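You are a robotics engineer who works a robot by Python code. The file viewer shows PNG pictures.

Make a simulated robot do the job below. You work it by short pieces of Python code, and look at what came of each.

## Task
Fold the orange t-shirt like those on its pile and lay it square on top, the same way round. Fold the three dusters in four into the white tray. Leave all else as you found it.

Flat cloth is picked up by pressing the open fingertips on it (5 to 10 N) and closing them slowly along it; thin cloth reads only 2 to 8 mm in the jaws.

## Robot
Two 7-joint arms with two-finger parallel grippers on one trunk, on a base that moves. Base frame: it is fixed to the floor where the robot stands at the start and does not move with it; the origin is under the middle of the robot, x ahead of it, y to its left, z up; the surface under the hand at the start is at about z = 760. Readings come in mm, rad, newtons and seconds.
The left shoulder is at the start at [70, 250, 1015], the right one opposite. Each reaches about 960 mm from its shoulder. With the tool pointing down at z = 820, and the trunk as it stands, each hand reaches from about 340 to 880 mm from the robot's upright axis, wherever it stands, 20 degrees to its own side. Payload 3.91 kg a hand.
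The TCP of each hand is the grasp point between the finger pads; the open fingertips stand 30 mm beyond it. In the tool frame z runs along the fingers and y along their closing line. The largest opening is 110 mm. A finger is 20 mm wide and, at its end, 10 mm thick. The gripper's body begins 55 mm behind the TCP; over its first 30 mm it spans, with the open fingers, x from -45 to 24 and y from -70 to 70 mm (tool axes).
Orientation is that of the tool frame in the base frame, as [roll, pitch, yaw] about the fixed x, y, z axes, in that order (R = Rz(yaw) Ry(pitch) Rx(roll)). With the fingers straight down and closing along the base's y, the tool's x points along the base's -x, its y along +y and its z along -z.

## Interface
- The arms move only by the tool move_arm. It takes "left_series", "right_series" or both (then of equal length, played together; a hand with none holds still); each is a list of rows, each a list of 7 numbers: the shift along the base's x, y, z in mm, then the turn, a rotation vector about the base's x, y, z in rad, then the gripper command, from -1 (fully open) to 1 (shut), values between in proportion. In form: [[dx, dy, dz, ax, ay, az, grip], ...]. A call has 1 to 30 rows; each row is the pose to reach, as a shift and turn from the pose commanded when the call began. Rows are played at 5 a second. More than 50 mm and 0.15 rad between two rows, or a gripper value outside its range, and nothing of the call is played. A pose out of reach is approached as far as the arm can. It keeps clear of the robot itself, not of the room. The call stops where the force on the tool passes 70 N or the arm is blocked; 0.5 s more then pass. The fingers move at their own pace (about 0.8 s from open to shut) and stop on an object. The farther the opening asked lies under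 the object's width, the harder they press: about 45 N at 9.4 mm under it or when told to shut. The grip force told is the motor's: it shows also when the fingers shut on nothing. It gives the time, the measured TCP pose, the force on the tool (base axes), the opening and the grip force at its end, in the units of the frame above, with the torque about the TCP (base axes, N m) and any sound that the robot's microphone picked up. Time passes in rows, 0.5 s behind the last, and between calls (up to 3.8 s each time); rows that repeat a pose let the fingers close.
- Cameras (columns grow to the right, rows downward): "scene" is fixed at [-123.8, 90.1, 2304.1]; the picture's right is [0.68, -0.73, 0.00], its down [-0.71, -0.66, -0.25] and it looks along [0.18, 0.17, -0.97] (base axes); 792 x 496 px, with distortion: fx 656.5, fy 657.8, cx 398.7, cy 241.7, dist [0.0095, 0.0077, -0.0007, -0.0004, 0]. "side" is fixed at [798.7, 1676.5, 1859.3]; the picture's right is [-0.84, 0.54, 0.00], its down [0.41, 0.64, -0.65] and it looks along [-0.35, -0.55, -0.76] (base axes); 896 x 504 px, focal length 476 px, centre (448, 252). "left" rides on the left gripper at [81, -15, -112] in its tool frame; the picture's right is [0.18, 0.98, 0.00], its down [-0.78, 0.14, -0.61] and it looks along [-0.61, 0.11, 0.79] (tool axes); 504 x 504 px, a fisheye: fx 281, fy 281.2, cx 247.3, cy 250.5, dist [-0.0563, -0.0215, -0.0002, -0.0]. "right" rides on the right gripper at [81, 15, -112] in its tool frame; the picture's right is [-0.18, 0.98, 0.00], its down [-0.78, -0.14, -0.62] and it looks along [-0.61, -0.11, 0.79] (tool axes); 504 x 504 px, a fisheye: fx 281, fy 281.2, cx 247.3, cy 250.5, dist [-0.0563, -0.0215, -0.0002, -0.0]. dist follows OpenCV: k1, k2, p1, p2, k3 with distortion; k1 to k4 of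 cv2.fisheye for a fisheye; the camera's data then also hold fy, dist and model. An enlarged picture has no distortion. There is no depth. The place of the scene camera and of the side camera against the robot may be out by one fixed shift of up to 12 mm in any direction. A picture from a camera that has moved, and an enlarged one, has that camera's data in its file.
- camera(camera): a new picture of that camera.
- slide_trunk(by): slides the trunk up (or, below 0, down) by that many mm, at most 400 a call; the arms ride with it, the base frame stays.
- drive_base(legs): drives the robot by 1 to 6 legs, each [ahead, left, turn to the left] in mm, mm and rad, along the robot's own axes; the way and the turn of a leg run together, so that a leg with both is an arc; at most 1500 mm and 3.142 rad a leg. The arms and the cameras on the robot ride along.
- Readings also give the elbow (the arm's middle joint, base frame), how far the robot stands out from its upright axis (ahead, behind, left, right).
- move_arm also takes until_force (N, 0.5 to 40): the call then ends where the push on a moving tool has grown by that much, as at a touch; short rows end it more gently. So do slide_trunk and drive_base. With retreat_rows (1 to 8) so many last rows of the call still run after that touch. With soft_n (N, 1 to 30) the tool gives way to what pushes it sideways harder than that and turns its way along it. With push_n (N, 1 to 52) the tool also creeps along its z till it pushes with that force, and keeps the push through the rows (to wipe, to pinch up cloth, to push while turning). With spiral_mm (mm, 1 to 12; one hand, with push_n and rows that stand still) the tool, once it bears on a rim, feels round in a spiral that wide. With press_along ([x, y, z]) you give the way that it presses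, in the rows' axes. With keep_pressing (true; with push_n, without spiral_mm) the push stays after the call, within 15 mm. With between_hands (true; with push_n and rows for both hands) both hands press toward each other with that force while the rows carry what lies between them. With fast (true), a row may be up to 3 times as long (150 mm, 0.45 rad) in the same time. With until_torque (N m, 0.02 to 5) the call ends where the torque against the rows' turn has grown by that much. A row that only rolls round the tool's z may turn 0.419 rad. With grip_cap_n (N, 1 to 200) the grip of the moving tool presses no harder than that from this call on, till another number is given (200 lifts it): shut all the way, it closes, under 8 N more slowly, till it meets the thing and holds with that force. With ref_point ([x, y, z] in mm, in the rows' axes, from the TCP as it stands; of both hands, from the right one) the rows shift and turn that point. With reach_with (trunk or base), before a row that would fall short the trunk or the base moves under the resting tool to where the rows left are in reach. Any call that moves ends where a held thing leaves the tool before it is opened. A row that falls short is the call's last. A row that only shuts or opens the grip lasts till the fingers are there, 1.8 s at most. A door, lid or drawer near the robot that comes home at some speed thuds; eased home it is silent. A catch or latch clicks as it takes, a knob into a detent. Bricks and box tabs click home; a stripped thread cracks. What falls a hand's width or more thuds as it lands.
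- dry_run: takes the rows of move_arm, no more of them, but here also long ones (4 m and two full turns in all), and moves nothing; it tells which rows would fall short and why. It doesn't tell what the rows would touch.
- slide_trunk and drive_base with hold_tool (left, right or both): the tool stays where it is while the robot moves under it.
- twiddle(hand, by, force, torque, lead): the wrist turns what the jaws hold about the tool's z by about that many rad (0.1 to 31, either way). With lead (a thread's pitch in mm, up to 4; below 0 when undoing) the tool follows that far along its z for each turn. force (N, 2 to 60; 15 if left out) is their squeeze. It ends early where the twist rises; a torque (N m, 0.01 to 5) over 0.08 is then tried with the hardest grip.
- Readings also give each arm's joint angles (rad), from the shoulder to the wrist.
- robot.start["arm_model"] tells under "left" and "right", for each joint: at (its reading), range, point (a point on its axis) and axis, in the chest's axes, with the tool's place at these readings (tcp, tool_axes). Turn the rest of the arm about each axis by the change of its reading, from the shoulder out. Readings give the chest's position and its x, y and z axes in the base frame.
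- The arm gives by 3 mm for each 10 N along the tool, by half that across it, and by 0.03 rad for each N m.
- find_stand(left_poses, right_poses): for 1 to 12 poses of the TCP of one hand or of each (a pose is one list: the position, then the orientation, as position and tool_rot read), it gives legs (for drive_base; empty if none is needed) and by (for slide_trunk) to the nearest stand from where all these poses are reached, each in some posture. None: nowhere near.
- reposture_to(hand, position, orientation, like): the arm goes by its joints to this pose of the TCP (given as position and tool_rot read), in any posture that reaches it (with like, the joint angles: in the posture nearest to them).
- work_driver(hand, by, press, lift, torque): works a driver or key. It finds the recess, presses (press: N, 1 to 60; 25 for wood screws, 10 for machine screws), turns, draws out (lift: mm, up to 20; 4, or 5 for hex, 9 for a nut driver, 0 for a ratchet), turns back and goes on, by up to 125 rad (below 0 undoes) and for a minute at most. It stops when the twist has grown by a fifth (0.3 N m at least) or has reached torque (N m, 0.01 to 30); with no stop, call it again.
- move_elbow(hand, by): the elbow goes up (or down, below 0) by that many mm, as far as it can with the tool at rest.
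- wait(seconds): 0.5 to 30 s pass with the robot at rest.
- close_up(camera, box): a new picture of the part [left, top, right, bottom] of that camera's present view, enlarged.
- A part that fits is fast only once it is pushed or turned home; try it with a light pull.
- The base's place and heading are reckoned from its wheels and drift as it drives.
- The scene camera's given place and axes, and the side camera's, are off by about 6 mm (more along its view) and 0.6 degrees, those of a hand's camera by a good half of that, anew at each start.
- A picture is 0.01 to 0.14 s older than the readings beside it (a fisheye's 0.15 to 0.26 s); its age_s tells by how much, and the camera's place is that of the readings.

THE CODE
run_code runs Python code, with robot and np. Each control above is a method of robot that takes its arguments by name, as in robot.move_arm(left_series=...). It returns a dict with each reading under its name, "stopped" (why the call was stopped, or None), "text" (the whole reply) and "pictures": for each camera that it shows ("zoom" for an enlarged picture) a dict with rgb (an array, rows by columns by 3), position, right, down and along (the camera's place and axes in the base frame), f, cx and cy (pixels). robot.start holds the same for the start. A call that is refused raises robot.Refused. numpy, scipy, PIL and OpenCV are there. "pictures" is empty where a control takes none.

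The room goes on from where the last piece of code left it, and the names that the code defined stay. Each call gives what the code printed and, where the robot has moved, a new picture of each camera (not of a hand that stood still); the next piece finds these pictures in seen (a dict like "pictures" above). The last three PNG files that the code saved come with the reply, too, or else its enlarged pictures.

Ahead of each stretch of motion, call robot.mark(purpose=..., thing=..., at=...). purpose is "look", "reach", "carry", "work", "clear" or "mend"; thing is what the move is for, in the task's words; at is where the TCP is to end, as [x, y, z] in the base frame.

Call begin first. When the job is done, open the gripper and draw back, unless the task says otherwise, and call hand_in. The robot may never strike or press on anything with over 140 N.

Request:
begin()

```text
The code runs in /workdir/runs/start0.
time: 0.0
left_position: [396.4, 414.8, 990.1]
left_tool_rot: [-3.138, -0.007, 3.14]
left_contact_force: [0.0, 0.0, 0.0]
left_ft_torque: [0.0, 0.0, 0.0]
left_opening: 110.2
left_grasp_force: 0.0
left_joint angles: [1.45, 1.403, -0.92, 2.159, 1.874, -2.019, 0.819]
left_elbow: [152.9, 641.8, 1016.9]
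right_position: [595.1, 41.0, 999.0]
right_tool_rot: [3.141, -0.007, -3.138]
right_contact_force: [0.0, 0.0, 0.0]
right_ft_torque: [0.0, 0.0, 0.0]
right_opening: 110.2
right_grasp_force: 0.0
right_joint angles: [1.599, 0.105, -1.129, 1.368, 1.51, -2.011, 1.255]
right_elbow: [469.0, -274.0, 1034.9]
trunk travel left (down, up): [-450.0, 490.0]
robot x, y, heading: [-1.3, -4.8, -0.0]
stands out: [650.0, 290.0, 720.0, 350.0]
chest position: [3.6, 1.7, 1014.9]
chest axes: [[1.0, 0.0, -0.0035], [0.0, 1.0, -0.0018], [0.0035, 0.0018, 1.0]]
at 0 s; pictures: scene, right, left, side
```

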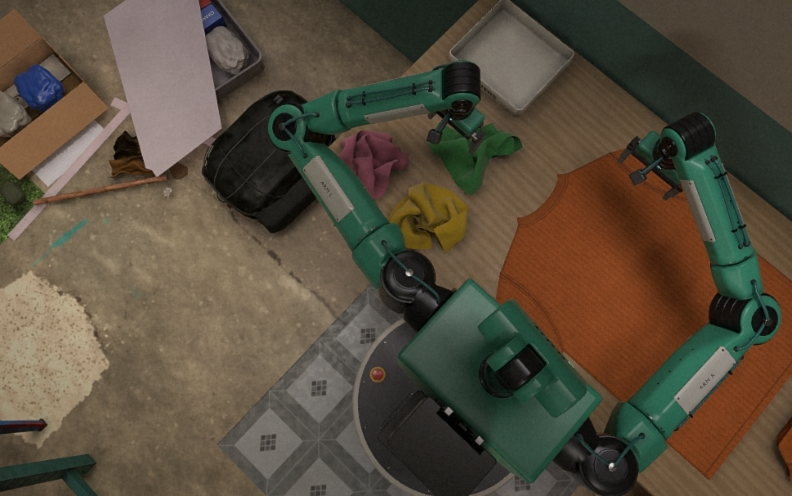

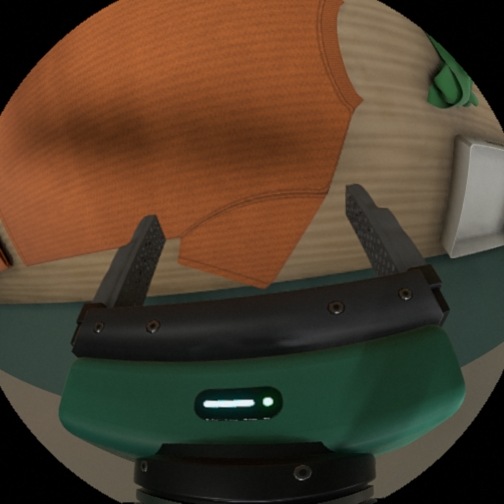

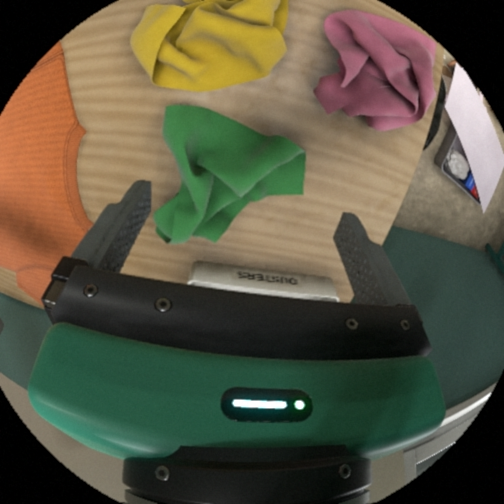

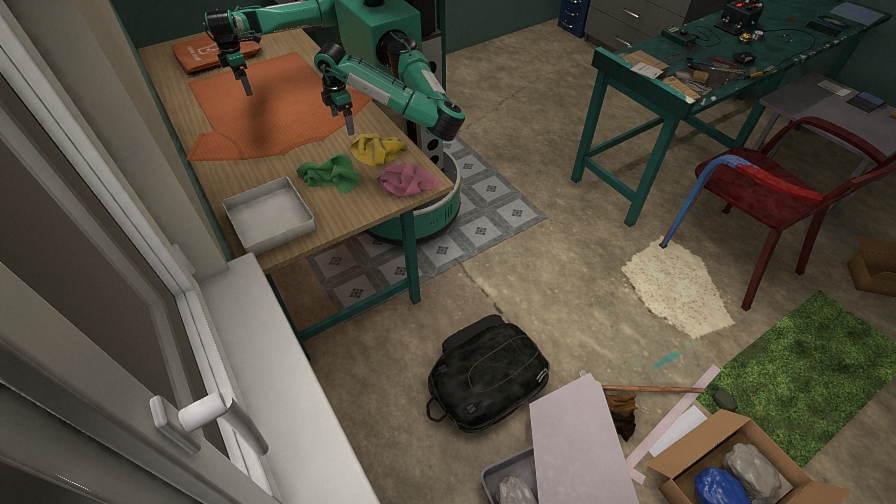

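```python
import numpy as np, cv2, json
from PIL import Image
print(robot.start.keys())
for k,v in robot.start['pictures'].items():
    print(k,{a:(b if a!='rgb' else b.shape) for a,b in v.items()})
print(robot.start['arm_model'])
r=robot.close_up(camera='side',box=[160,20,280,90])
Image.fromarray(r['pictures']['zoom']['rgb']).save('a.png')
print({a:(b if a!='rgb' else b.shape) for a,b in r['pictures']['zoom'].items()})
r=robot.close_up(camera='side',box=[130,10,470,270])
Image.fromarray(r['pictures']['zoom']['rgb']).save('b.png')
r=robot.close_up(camera='scene',box=[320,0,600,270])
Image.fromarray(r['pictures']['zoom']['rgb']).save('c.png')
```

```text
dict_keys(['stopped', 'text', 'time', 'left_position', 'left_tool_rot', 'left_contact_force', 'left_ft_torque', 'left_opening', 'left_grasp_force', 'left_joint angles', 'left_elbow', 'right_position', 'right_tool_rot', 'right_contact_force', 'right_ft_torque', 'right_opening', 'right_grasp_force', 'right_joint angles', 'right_elbow', 'trunk travel left (down, up)', 'robot x, y, heading', 'stands out', 'chest position', 'chest axes', 'pictures', 'arm_model'])
scene {'position': array([-123.8,   90.1, 2304.1]), 'right': array([ 0.6824, -0.731 ,  0.    ]), 'down': array([-0.7078, -0.6608, -0.2498]), 'along': array([ 0.1826,  0.1704, -0.9683]), 'f': 656.5, 'cx': 398.7, 'cy': 241.7, 'fy': 657.8, 'dist': array([ 0.0095,  0.0077, -0.0007, -0.0004,  0.    ]), 'model': 'radial', 'age_s': 0.037, 'rgb': (496, 792, 3)}
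right {'position': array([ 514.2,   54.7, 1110.9]), 'right': array([ 0.1745,  0.9847, -0.0011]), 'down': array([ 0.7792, -0.1374,  0.6114]), 'along': array([ 0.6019, -0.1075, -0.7913]), 'f': 281.0, 'cx': 247.3, 'cy': 250.5, 'fy': 281.2, 'dist': array([-0.0563, -0.0215, -0.0002, -0.    ]), 'model': 'fisheye', 'age_s': 0.184, 'rgb': (504, 504, 3)}
left {'position': array([ 317.4,  401.6, 1102.6]), 'right': array([-0.1773,  0.9842, -0.0036]), 'down': array([0.7794, 0.1427, 0.6101]), 'along': array([ 0.6009,  0.1053, -0.7923]), 'f': 281.0, 'cx': 247.3, 'cy': 250.5, 'fy': 281.2, 'dist': array([-0.0563, -0.0215, -0.0002, -0.    ]), 'model': 'fisheye', 'age_s': 0.23, 'rgb': (504, 504, 3)}
side {'position': array([ 798.7, 1676.5, 1859.3]), 'right': array([-0.8402,  0.5423,  0.    ]), 'down': array([ 0.4124,  0.6389, -0.6495]), 'along': array([-0.3522, -0.5457, -0.7604]), 'f': 476.5, 'cx': 448.0, 'cy': 252.0, 'age_s': 0.019, 'rgb': (504, 896, 3)}
{'left': {'at': [1.45037, 1.40342, -0.92031, 2.15915, 1.87361, -2.01952, 0.81838], 'range': [[-1.15192, 2.96706], [-0.40143, 2.56563], [-2.56563, 2.56563], [0.03491, 2.51327], [-2.86234, 2.86234], [-2.00713, 2.00713], [-3.00197, 3.00197]], 'point': [[66.4, 172.6, 0.9], [66.4, 248.2, 1.0], [86.3, 366.5, -1.1], [149.6, 639.9, 4.1], [234.6, 576.9, 60.9], [389.4, 411.3, 170.0], [389.4, 411.3, 115.0]], 'axis': [[0.0, -1.0, -0.0018], [0.1167, -0.0018, 0.9932], [-0.1655, -0.986, 0.0177], [0.5002, -0.0994, -0.8602], [-0.6152, 0.6583, -0.4338], [-0.7308, -0.6826, 0.0006], [0.0004, 0.0005, 1.0]], 'slides': [False, False, False, False, False, False, False], 'tcp': [389.3, 411.2, -20.0], 'tool_axes': [[-1.0, 0.0011, 0.0004], [0.0011, 1.0, -0.0005], [-0.0004, -0.0005, -1.0]]}, 'right': {'at': [1.5982, 0.10455, -1.12888, 1.36886, 1.50919, -2.01062, 1.25402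], 'range': [[-1.15192, 2.96706], [-0.40143, 2.56563], [-2.56563, 2.56563], [0.03491, 2.51327], [-2.86234, 2.86234], [-2.00713, 2.00713], [-3.00197, 3.00197]], 'point': [[66.4, -176.2, 0.3], [66.4, -251.8, 0.1], [185.7, -264.3, 3.8], [465.7, -275.6, 21.0], [517.8, -179.5, 70.7], [588.0, 36.6, 178.8], [588.0, 36.8, 123.8]], 'axis': [[0.0, -1.0, -0.0018], [0.031, 0.0018, -0.9995], [0.9941, -0.1044, 0.0306], [-0.0726, -0.427, 0.9013], [0.2788, 0.859, 0.4294], [0.9513, -0.3083, -0.001], [0.0003, 0.0041, -1.0]], 'slides': [False, False, False, False, False, False, False], 'tcp': [588.0, 37.4, -11.2], 'tool_axes': [[-1.0, -0.0034, -0.0003], [-0.0034, 1.0, 0.0041], [0.0003, 0.0041, -1.0]]}}
{'position': array([ 798.7, 1676.5, 1859.3]), 'right': array([-0.8402,  0.5423,  0.    ]), 'down': array([ 0.4124,  0.6389, -0.6495]), 'along': array([-0.3522, -0.5457, -0.7604]), 'f': 3431.0, 'cx': 2089.6, 'cy': 1670.4, 'age_s': 0.019, 'rgb': (504, 896, 3)}
at 0 s; pictures: a.png, b.png, c.png
```

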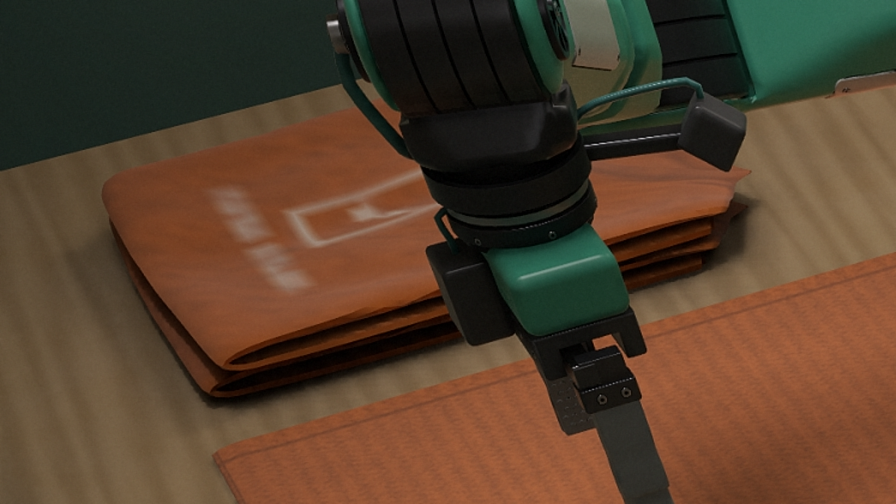

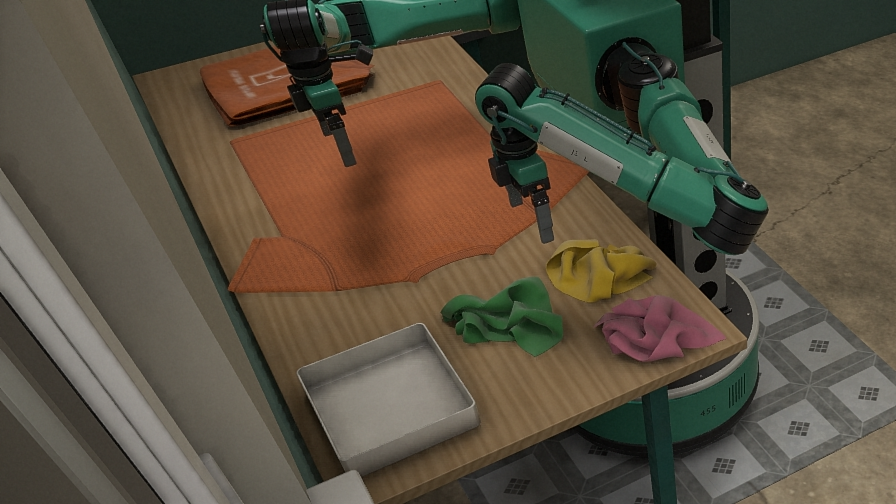

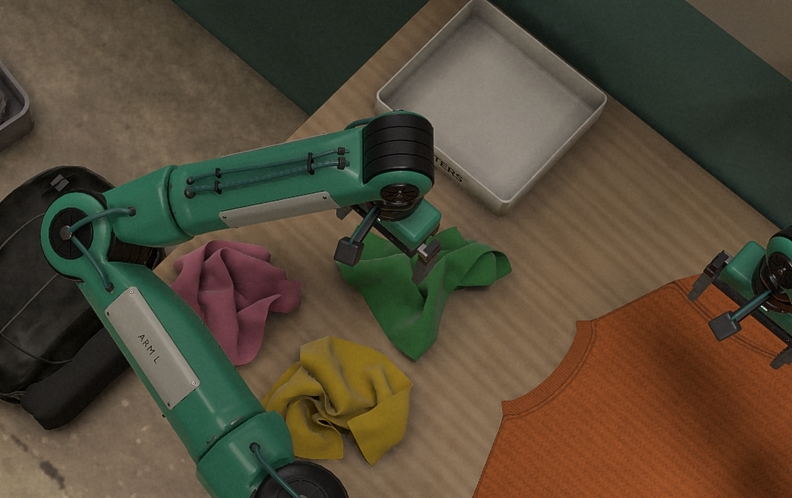

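```python
from scipy.spatial.transform import Rotation as Rot
from PIL import ImageDraw
def proj(c,P):
    P=np.asarray(P,float); d=P-c['position']
    x=d@c['right'];y=d@c['down'];z=d@c['along']
    f=c['f'];fy=c.get('fy',f);m=c.get('model')
    if m=='fisheye':
        r=np.hypot(x,y);th=np.arctan2(r,z);k=c['dist']
        td=th*(1+k[0]*th**2+k[1]*th**4+k[2]*th**6+k[3]*th**8)
        s=td/np.maximum(r,1e-9);u=x*s;v=y*s
        u=np.where(th>1.25,1e3,u)
    else:
        zz=np.where(z>1,z,1e-3);u=x/zz;v=y/zz
        if m=='radial':
            k=c['dist'];r2=u*u+v*v;g=1+k[0]*r2+k[1]*r2**2+k[4]*r2**3
            u,v=u*g+2*k[2]*u*v+k[3]*(r2+2*u*u),v*g+k[2]*(r2+2*v*v)+2*k[3]*u*v
    return np.stack([c['cx']+f*u,c['cy']+fy*v],-1)
def ray(c,uv):
    f=c['f'];fy=c.get('fy',f);m=c.get('model')
    u=(uv[0]-c['cx'])/f;v=(uv[1]-c['cy'])/fy
    if m=='fisheye':
        td=np.hypot(u,v);k=c['dist'];th=td
        for i in range(30): th=td/(1+k[0]*th**2+k[1]*th**4+k[2]*th**6+k[3]*th**8)
        s=np.sin(th)/max(td,1e-9);d=u*s*c['right']+v*s*c['down']+np.cos(th)*c['along']
    else:
        if m=='radial':
            K=np.eye(3);p=cv2.undistortPoints(np.array([[[u,v]]],float),K,np.array(c['dist'],float))[0,0];u,v=p
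        d=u*c['right']+v*c['down']+c['along']
    return d/np.linalg.norm(d)
def hit(c,uv,z=760):
    d=ray(c,uv);t=(z-c['position'][2])/d[2];return c['position']+t*d
def tri(*obs):
    A=np.zeros((3,3));b=np.zeros(3)
    for c,uv in obs:
        d=ray(c,uv);M=np.eye(3)-np.outer(d,d);A+=M;b+=M@c['position']
    p=np.linalg.solve(A,b)
    return p,[float(np.linalg.norm(np.cross(p-c['position'],ray(c,uv)))) for c,uv in obs]
def ortho(c,xr,yr,s=1.0,z=760,grid=50,name=None,gain=1.0,pts=None):
    # top view: x up, y left
    H=int((xr[1]-xr[0])*s);W=int((yr[1]-yr[0])*s)
    X=xr[1]-(np.arange(H)+.5)/s;Y=yr[1]-(np.arange(W)+.5)/s
    P=np.stack(np.broadcast_arrays(X[:,None],Y[None,:],np.full((1,1),float(z))),-1)
    uv=proj(c,P).astype(np.float32)
    im=cv2.remap(c['rgb'],uv[...,0],uv[...,1],cv2.INTER_CUBIC)
    im=np.clip(im.astype(float)*gain,0,255).astype(np.uint8)
    I=Image.fromarray(im)
    if grid:
        D=ImageDraw.Draw(I,'RGBA')
        for x in range(int(np.ceil(xr[0]/grid))*grid,int(xr[1])+1,grid):
            v=(xr[1]-x)*s;D.line([0,v,W,v],fill=(255,255,255,55));D.text((2,v-10),str(x),fill=(0,255,255,255))
        for y in range(int(np.ceil(yr[0]/grid))*grid,int(yr[1])+1,grid):
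            u=(yr[1]-y)*s;D.line([u,0,u,H],fill=(255,255,255,55));D.text((u+2,2),str(y),fill=(255,255,0,255))
    if pts is not None:
        D=ImageDraw.Draw(I,'RGBA')
        for p in pts:
            u=(yr[1]-p[1])*s;v=(xr[1]-p[0])*s;D.ellipse([u-3,v-3,u+3,v+3],outline=(0,0,255,255),width=2)
    if name: I.save(name)
    return I
S0=robot.start['pictures']
def zoom(cam,box): return robot.close_up(camera=cam,box=[int(b) for b in box])['pictures']['zoom']
zs=zoom('side',[130,10,470,270])
ortho(zs,(100,1000),(-950,800),0.85,name='a.png',gain=1.3)
ortho(S0['scene'],(100,1000),(-950,800),0.85,name='b.png',gain=1.3)
ortho(S0['right'],(100,1000),(-950,800),0.85,name='c.png',gain=1.0)
```

```text
at 0 s; pictures: a.png, b.png, c.png
```

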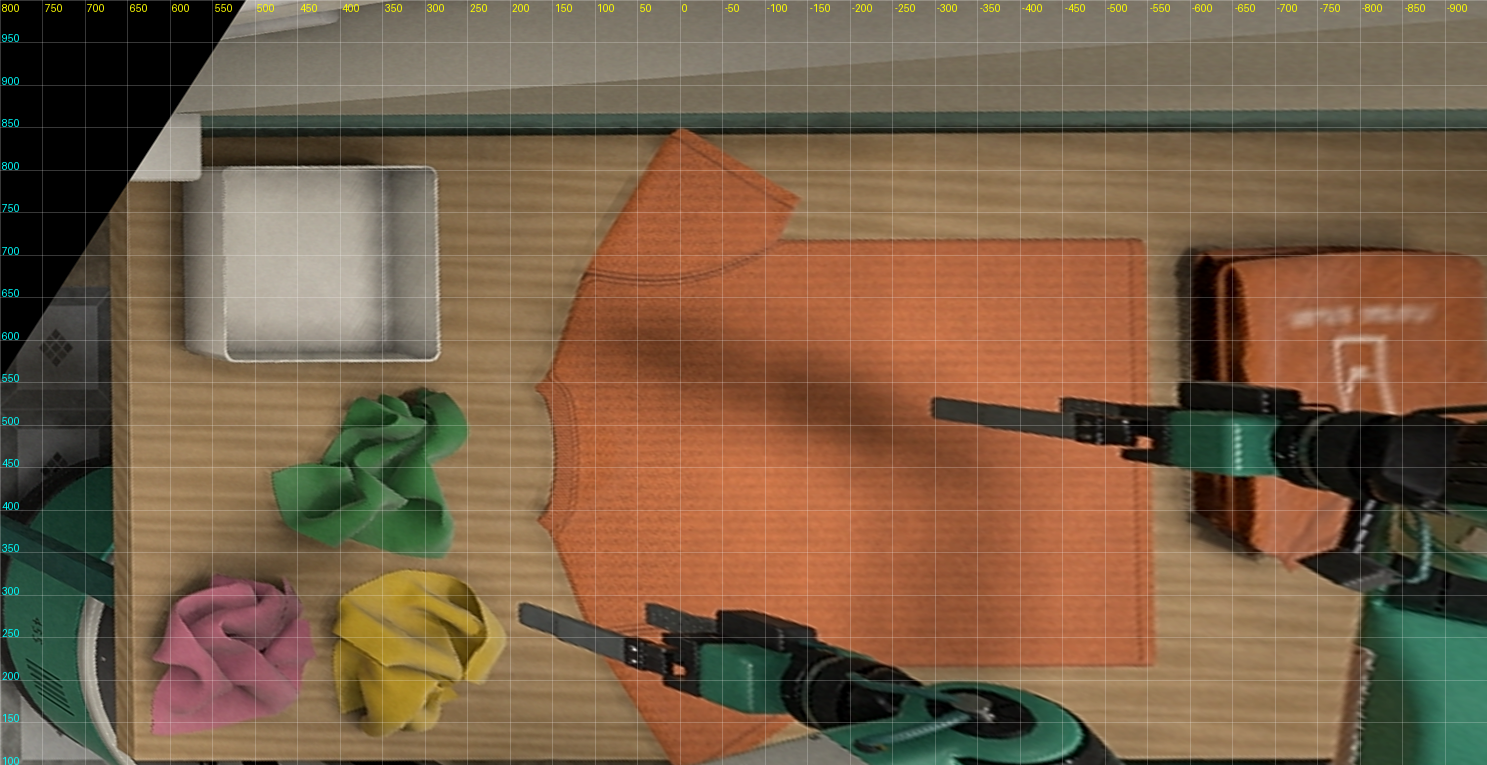

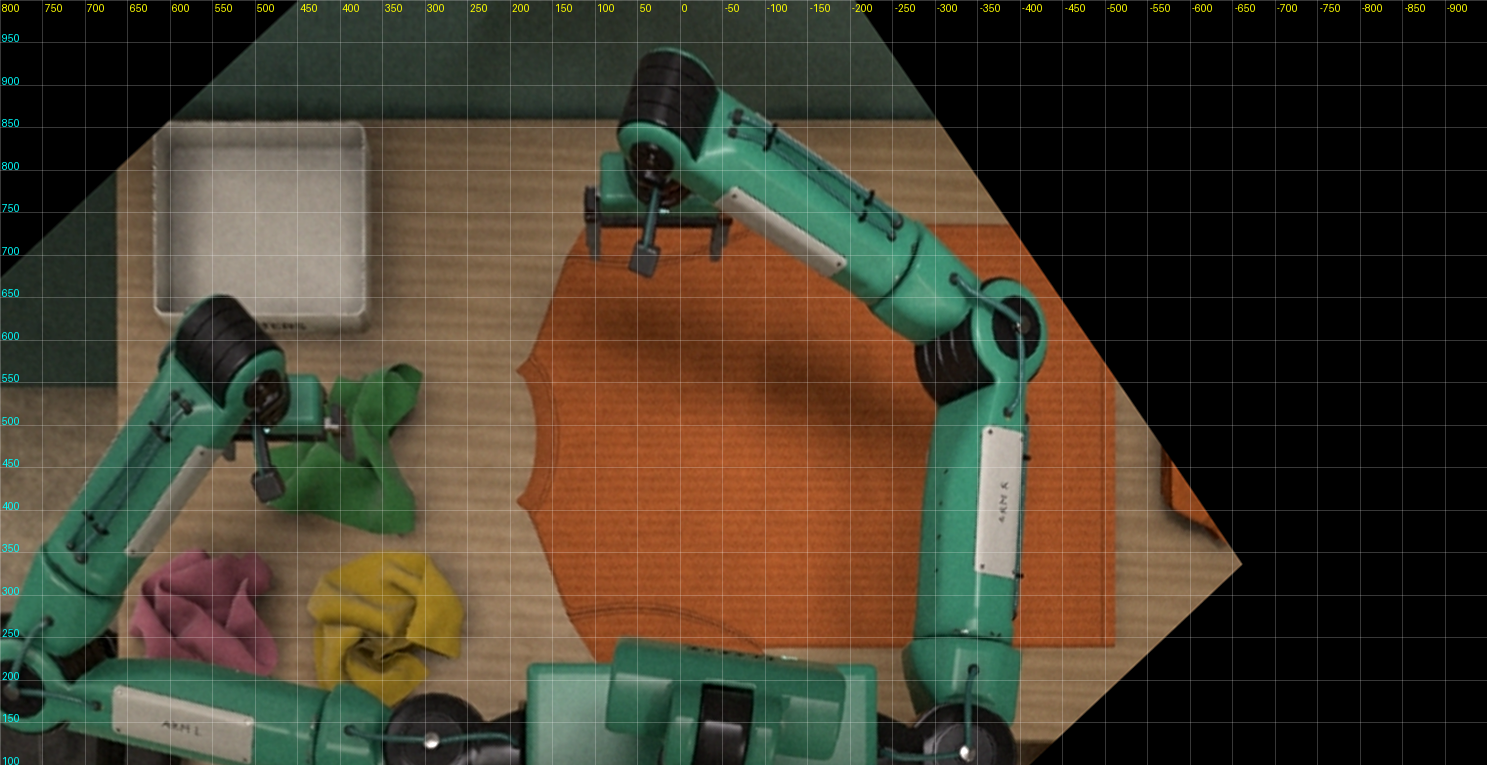

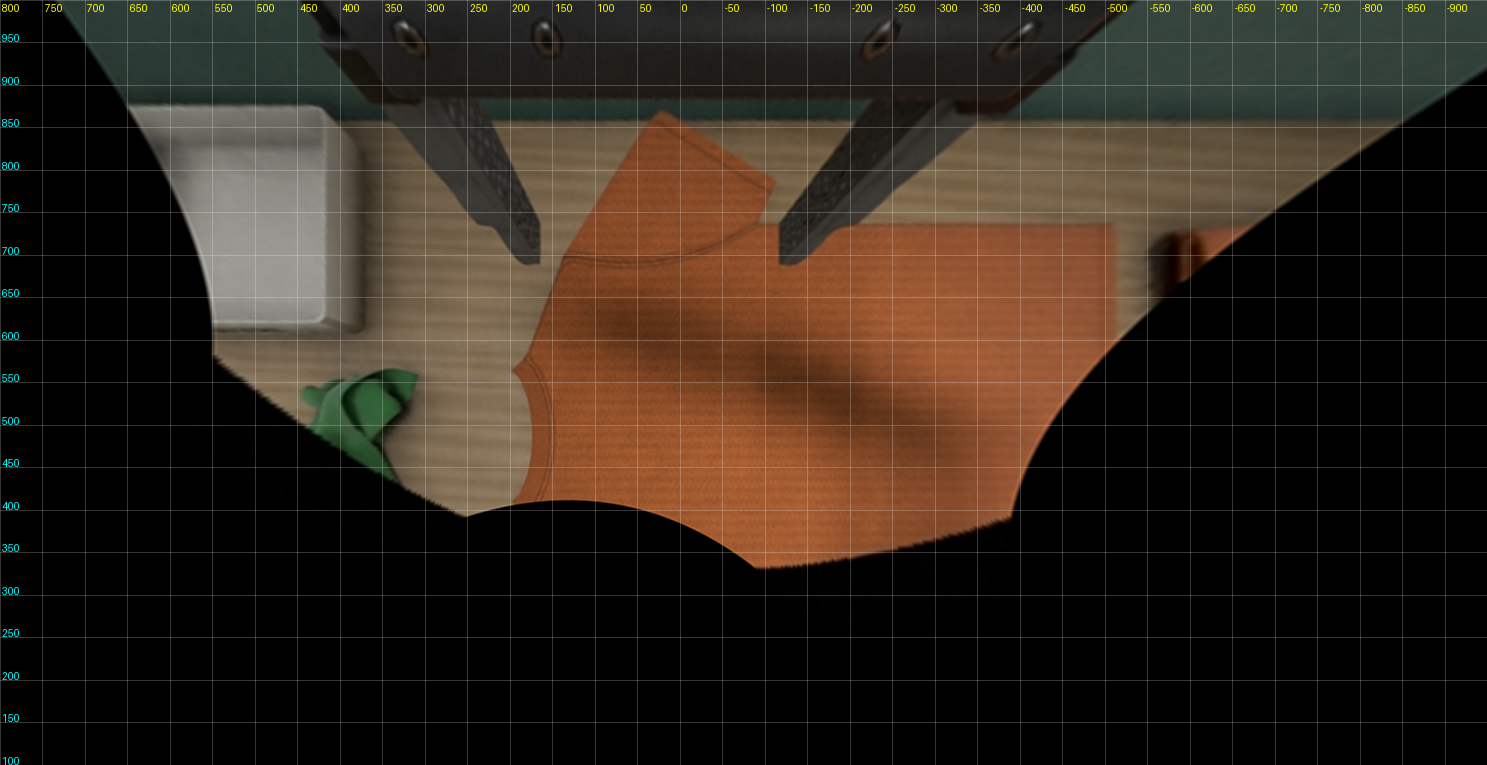

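```python
import time
t=time.time()
z1=zoom('left',[120,0,450,260]);Image.fromarray(z1['rgb']).save('a.png')
z2=zoom('side',[285,120,450,210]);Image.fromarray(z2['rgb']).save('b.png')
z3=zoom('scene',[325,110,535,260]);Image.fromarray(np.clip(z3['rgb']*1.4,0,255).astype(np.uint8)).save('c.png')
print(time.time()-t)
```

```text
5.336243152618408
at 0 s; pictures: a.png, b.png, c.png
```

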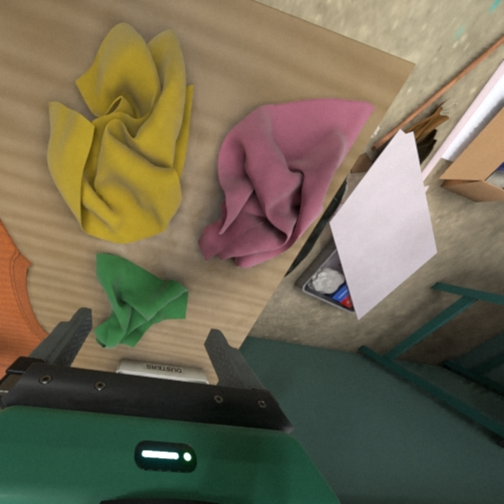

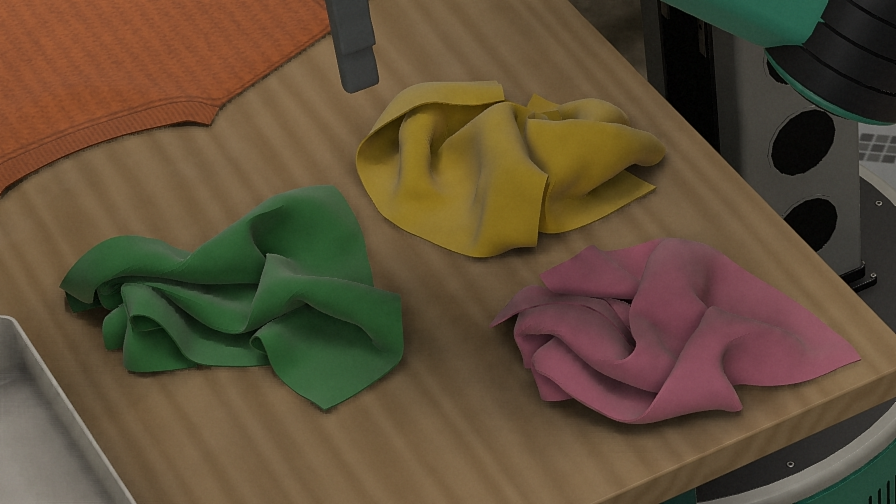

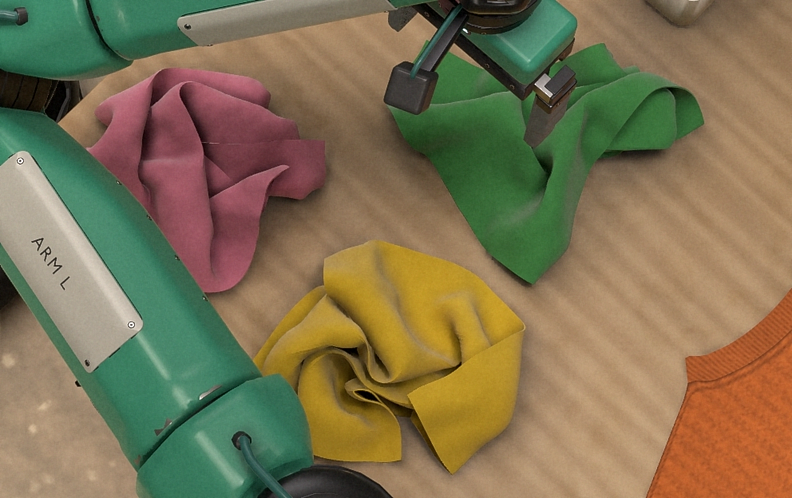

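```python
z1=zoom('side',[168,35,232,80]);Image.fromarray(np.clip(z1['rgb']*1.7,0,255).astype(np.uint8)).save('a.png')
z2=zoom('side',[220,28,275,68]);Image.fromarray(np.clip(z2['rgb']*1.7,0,255).astype(np.uint8)).save('b.png')
z3=zoom('right',[0,190,90,300]);Image.fromarray(np.clip(z3['rgb']*1.4,0,255).astype(np.uint8)).save('c.png')
```

```text
at 0 s; pictures: a.png, b.png, c.png
```

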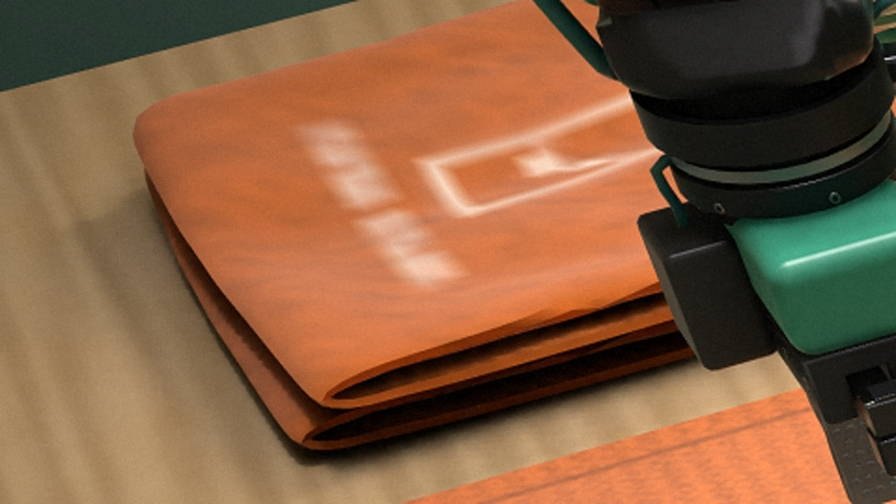

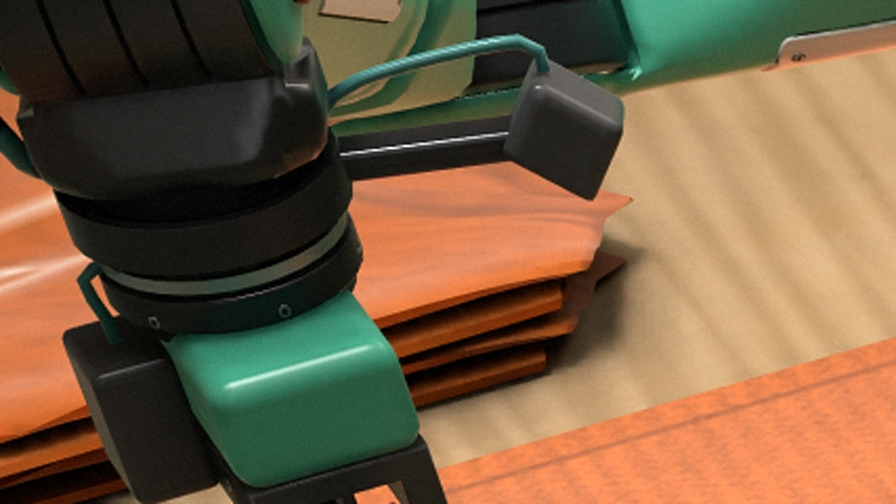

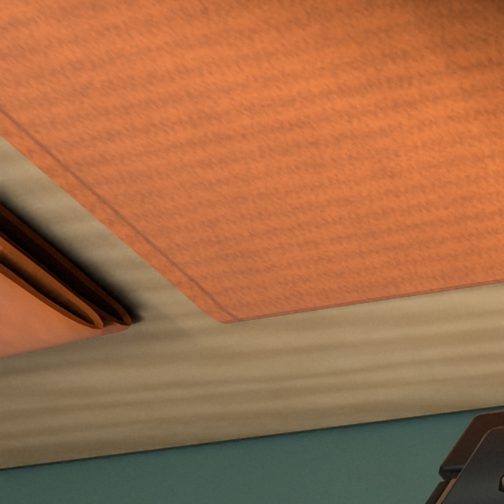

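```python
def tool_R(rot): return Rot.from_euler('xyz',rot).as_matrix()
def crop(c,P,half=60,out=240,gain=1.3,label=None):
    uv=proj(c,P);s=out/(2*half)
    M=np.array([[s,0,out/2-s*uv[0]],[0,s,out/2-s*uv[1]]])
    im=cv2.warpAffine(c['rgb'],M,(out,out),flags=cv2.INTER_CUBIC)
    I=Image.fromarray(np.clip(im*float(gain),0,255).astype(np.uint8));D=ImageDraw.Draw(I,'RGBA')
    for k in range(0,out,20):
        D.line([k,0,k,4],fill=(255,255,0,255));D.line([0,k,4,k],fill=(255,255,0,255))
    D.line([out/2-6,out/2,out/2+6,out/2],fill=(0,255,255,200));D.line([out/2,out/2-6,out/2,out/2+6],fill=(0,255,255,200))
    if label:D.text((6,6),label,fill=(255,255,255,255))
    return I,(uv,s,out)
def sheet(ims,n,name):
    w,h=ims[0].size;S=Image.new('RGB',(w*n,h*((len(ims)+n-1)//n)))
    for i,I in enumerate(ims):S.paste(I,((i%n)*w,(i//n)*h))
    S.save(name)
def zoom_at(cam,c0,P,half):
    uv=proj(c0,P);H,W=c0['rgb'].shape[:2]
    hw=half*W/H
    l=np.clip(uv[0]-hw,0,W-2*hw);t=np.clip(uv[1]-half,0,H-2*half)
    return zoom(cam,[l,t,l+2*hw,t+2*half])
Lp=np.array(robot.start['left_position']);Rp=np.array(robot.start['right_position'])
RL=tool_R(robot.start['left_tool_rot']);RR=tool_R(robot.start['right_tool_rot'])
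LM={'hemfar':(-0+736,-512,761),'hemnear':(238,-512,761),'colfar':(564,194,761),'colnear':(410,194,761),'slvtip':(869,22,761),'slvlow':(787,-111,761),'pit':(736,-90,761),'tabLN':(125,662,760),
 'yel':(287,250,770),'grn':(372,318,762),'trayA':(600,380,820),'trayB':(820,380,820),'trayC':(820,600,820),
 'Lf+':Lp+RL@[0,60,30],'Lf-':Lp+RL@[0,-60,30],'Rf+':Rp+RR@[0,60,30],'Rf-':Rp+RR@[0,-60,30]}
T={}
for cam,nm in (('side','a.png'),('scene','b.png')):
    ims=[]
    for k,P in LM.items():
        uv=proj(S0[cam],P);H,W=S0[cam]['rgb'].shape[:2]
        if not(0<uv[0]<W and 0<uv[1]<H):continue
        z=zoom_at(cam,S0[cam],P,42)
        I,m=crop(z,P,half=120,out=240,label=k,gain=1.5);ims.append(I);T[cam,k]=(z,m)
    sheet(ims,6,nm)
ims=[]
for cam in('right','left'):
    for k,P in LM.items():
        uv=proj(S0[cam],P)
        if not(np.hypot(uv[0]-247,uv[1]-250)<270 and 0<uv[1]<310 and 0<uv[0]<504):continue
        z=zoom_at(cam,S0[cam],P,40)
        I,m=crop(z,P,half=120,out=240,label=cam+' '+k,gain=1.1);ims.append(I);T[cam,k]=(z,m)
sheet(ims,6,'c.png')
```

```text
at 0 s; pictures: a.png, b.png, c.png
```

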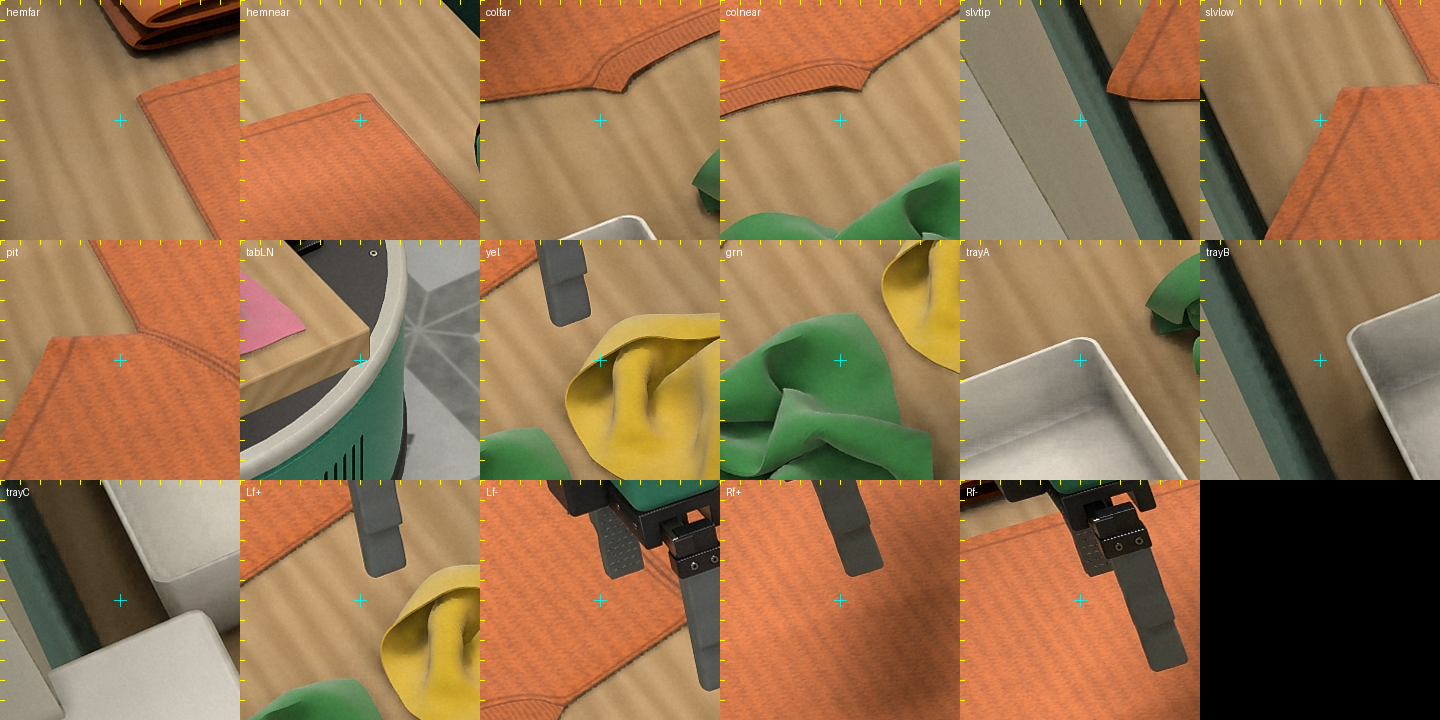

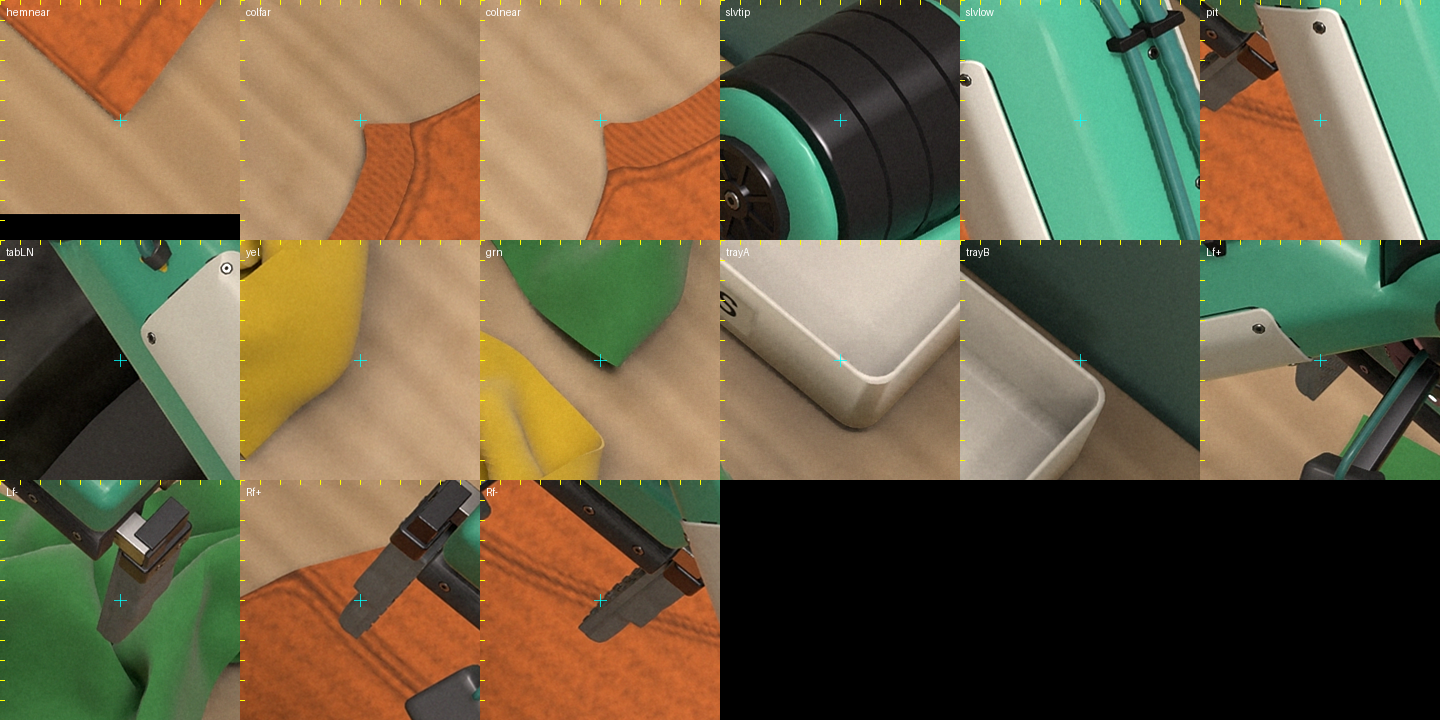

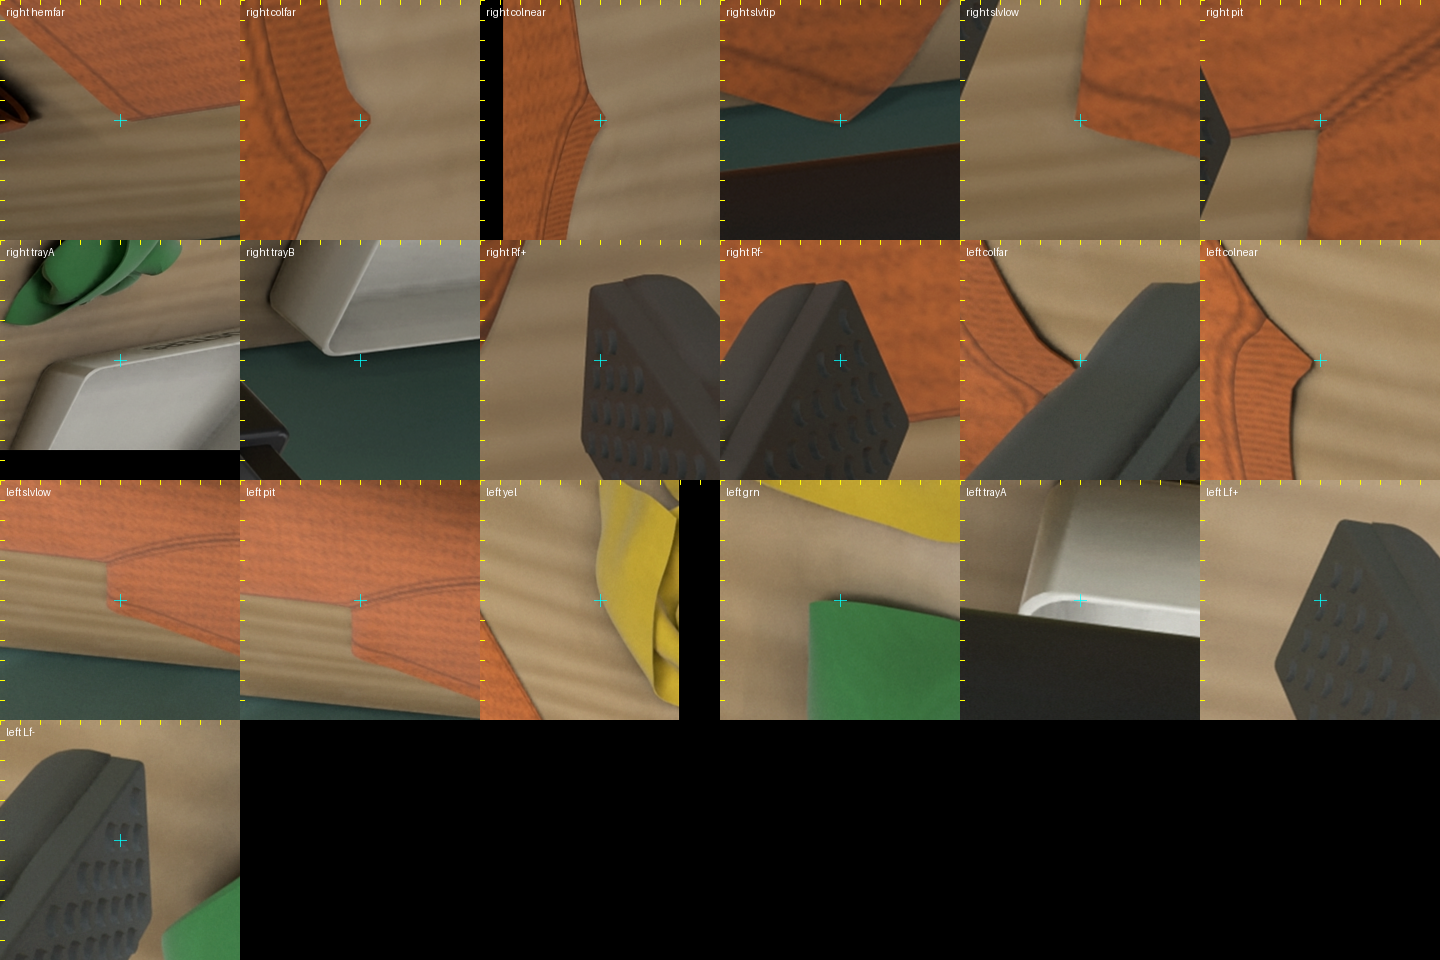

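```python
from scipy.optimize import least_squares
obs={('side','hemfar'):(136,96),('side','hemnear'):(130,93),('side','colfar'):(144,92),('side','colnear'):(142,90),('side','slvtip'):(146,92),('side','slvlow'):(141,87),('side','pit'):(138,92),
('side','trayA'):(130,99),('side','trayB'):(149,92),('side','Lf+'):(148,92),('side','Lf-'):(148,94),('side','Rf+'):(147,92),
('scene','hemnear'):(122,119),('scene','colfar'):(124,124),('scene','colnear'):(123,123),('scene','trayA'):(157,142),('scene','trayB'):(142,156),
('scene','Lf-'):(107,158),('scene','Rf+'):(108,150),('scene','Rf-'):(112,152),
('right','hemfar'):(125,121),('right','colfar'):(131,120),('right','colnear'):(126,120),('right','slvtip'):(122,124),('right','slvlow'):(116,123),('right','pit'):(118,128),('right','trayA'):(90,130),('right','trayB'):(87,113),
('left','colnear'):(114,125),('left','slvlow'):(107,127),('left','pit'):(112,125)}
OB=[]
for (cam,k),p in obs.items():
    z,(uv,s,out)=T[cam,k];OB.append((cam,k,z,uv+(np.array(p)-out/2)/s))
def corr(c,d):
    R=Rot.from_rotvec(d[3:]).as_matrix();o=dict(c);o['position']=c['position']+d[:3]
    for a in('right','down','along'):o[a]=R@c[a]
    return o
names=['hemfar','hemnear','colfar','colnear','slvtip','slvlow','pit','trayA','trayB'];cams=['side','scene','right','left']
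FX={('side','Lf+'):Lp+RL@[0,62,30],('side','Lf-'):Lp+RL@[0,-55,30],('side','Rf+'):Rp+RR@[0,62,30],('scene','Lf-'):Lp+RL@[9,-60,30],('scene','Rf+'):Rp+RR@[9,60,30],('scene','Rf-'):Rp+RR@[9,-60,30]}
def res(v,show=False):
    D={c:v[6*i:6*i+6] for i,c in enumerate(cams)};P={n:v[24+3*i:27+3*i] for i,n in enumerate(names)};zt=v[-1];r=[]
    for cam,k,z,uv in OB:
        c=corr(z,D[cam]);X=FX.get((cam,k),P.get(k));dist=np.linalg.norm(X-c['position'])
        e=(proj(c,X)-uv)*dist/c['f'];sg=3 if (cam,k) in FX else (2 if 'tray' in k else 1.2)
        if show:print(cam,k,e.round(1))
        r+=list(e/sg)
    for c in cams:
        sp,sr=(10,.0105) if c in('side','scene') else (4,.006)
        r+=list(D[c][:3]/sp)+list(D[c][3:]/sr)
    for n in names[:7]:r.append((P[n][2]-zt-2)/1.0)
    r.append((P['trayA'][2]-P['trayB'][2])/1);r.append((zt-760)/4)
    return np.array(r)
v0=np.concatenate([np.zeros(24)]+[np.array(LM[n],float) for n in names]+[[760]])
sol=least_squares(res,v0,x_scale=np.r_[np.tile([1,1,1,.001,.001,.001],4),np.ones(len(v0)-24)]);v=sol.x;res(v,True)
CD={c:v[6*i:6*i+6] for i,c in enumerate(cams)}
for c in cams:print(c,CD[c].round(4))
for i,n in enumerate(names):print(n,v[24+3*i:27+3*i].round(1))
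print(v[-1])
def fix(c,cam): return corr(c,CD[cam]) if cam in('side','scene') else c
def Z(cam,box): return fix(zoom(cam,box),cam)
zp=Z('side',[160,20,290,93])
ortho(zp,(300,800),(-950,-480),1.6,z=805,name='a.png',gain=1.4)
ortho(zp,(300,800),(-950,-480),1.6,z=765,name='b.png',gain=1.4)
ortho(fix(zs,'side'),(50,900),(-1100,700),0.85,name='c.png',gain=1.3)
```

```text
side hemfar [ 0.2 -0.3]
side hemnear [ 0.3 -0.1]
side colfar [-0.3 -0.3]
side colnear [-0.3  0.1]
side slvtip [-0.4 -0.4]
side slvlow [-0.2  0.8]
side pit [0.5 0.1]
side trayA [ 0.2 -0.8]
side trayB [0.4 0.8]
side Lf+ [-0.1 -0.6]
side Lf- [0.4 0.1]
side Rf+ [-0.9  0.8]
scene hemnear [ 0.2 -0.2]
scene colfar [-0.3  0.2]
scene colnear [-0.1 -0.1]
scene trayA [-0.5  1.2]
scene trayB [ 0.5 -0.2]
scene Lf- [ 0.5 -3.9]
scene Rf+ [1.  0.7]
scene Rf- [-0.8  0.9]
right hemfar [0.1 0.2]
right colfar [0.1 0.1]
right colnear [-0.3 -0.2]
right slvtip [ 0.3 -0.5]
right slvlow [-0.8  0.7]
right pit [ 0.4 -0.5]
right trayA [0.6 1.2]
right trayB [-0.3 -0.5]
left colnear [0.3 0. ]
left slvlow [ 0.4 -1.1]
left pit [-0.5  1.1]
side [ 1.10098e+01 -3.92000e-02 -9.41100e-01  4.40000e-03 -8.20000e-03
  0.00000e+00]
scene [ 4.7404e+00  2.0089e+00  6.0500e-02 -2.0000e-04  8.0000e-04  4.9000e-03]
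right [ 1.4040e+00 -8.8690e-01  1.1885e+00 -2.0000e-04  1.4000e-03  2.9000e-03]
left [ 9.338e-01  1.942e+00 -1.003e+00  2.100e-03  8.000e-04 -9.000e-04]
hemfar [ 739.2 -507.5  763.4]
hemnear [ 244.8 -507.9  763.5]
colfar [565.1 196.6 763.4]
colnear [411.7 196.4 763.8]
slvtip [869.2  22.9 763.5]
slvlow [ 787.6 -112.3  764.9]
pit [738.7 -90.8 762.7]
trayA [608.  368.7 810.7]
trayB [820.8 369.8 811. ]
761.5905065678037
at 0 s; pictures: a.png, b.png, c.png
```

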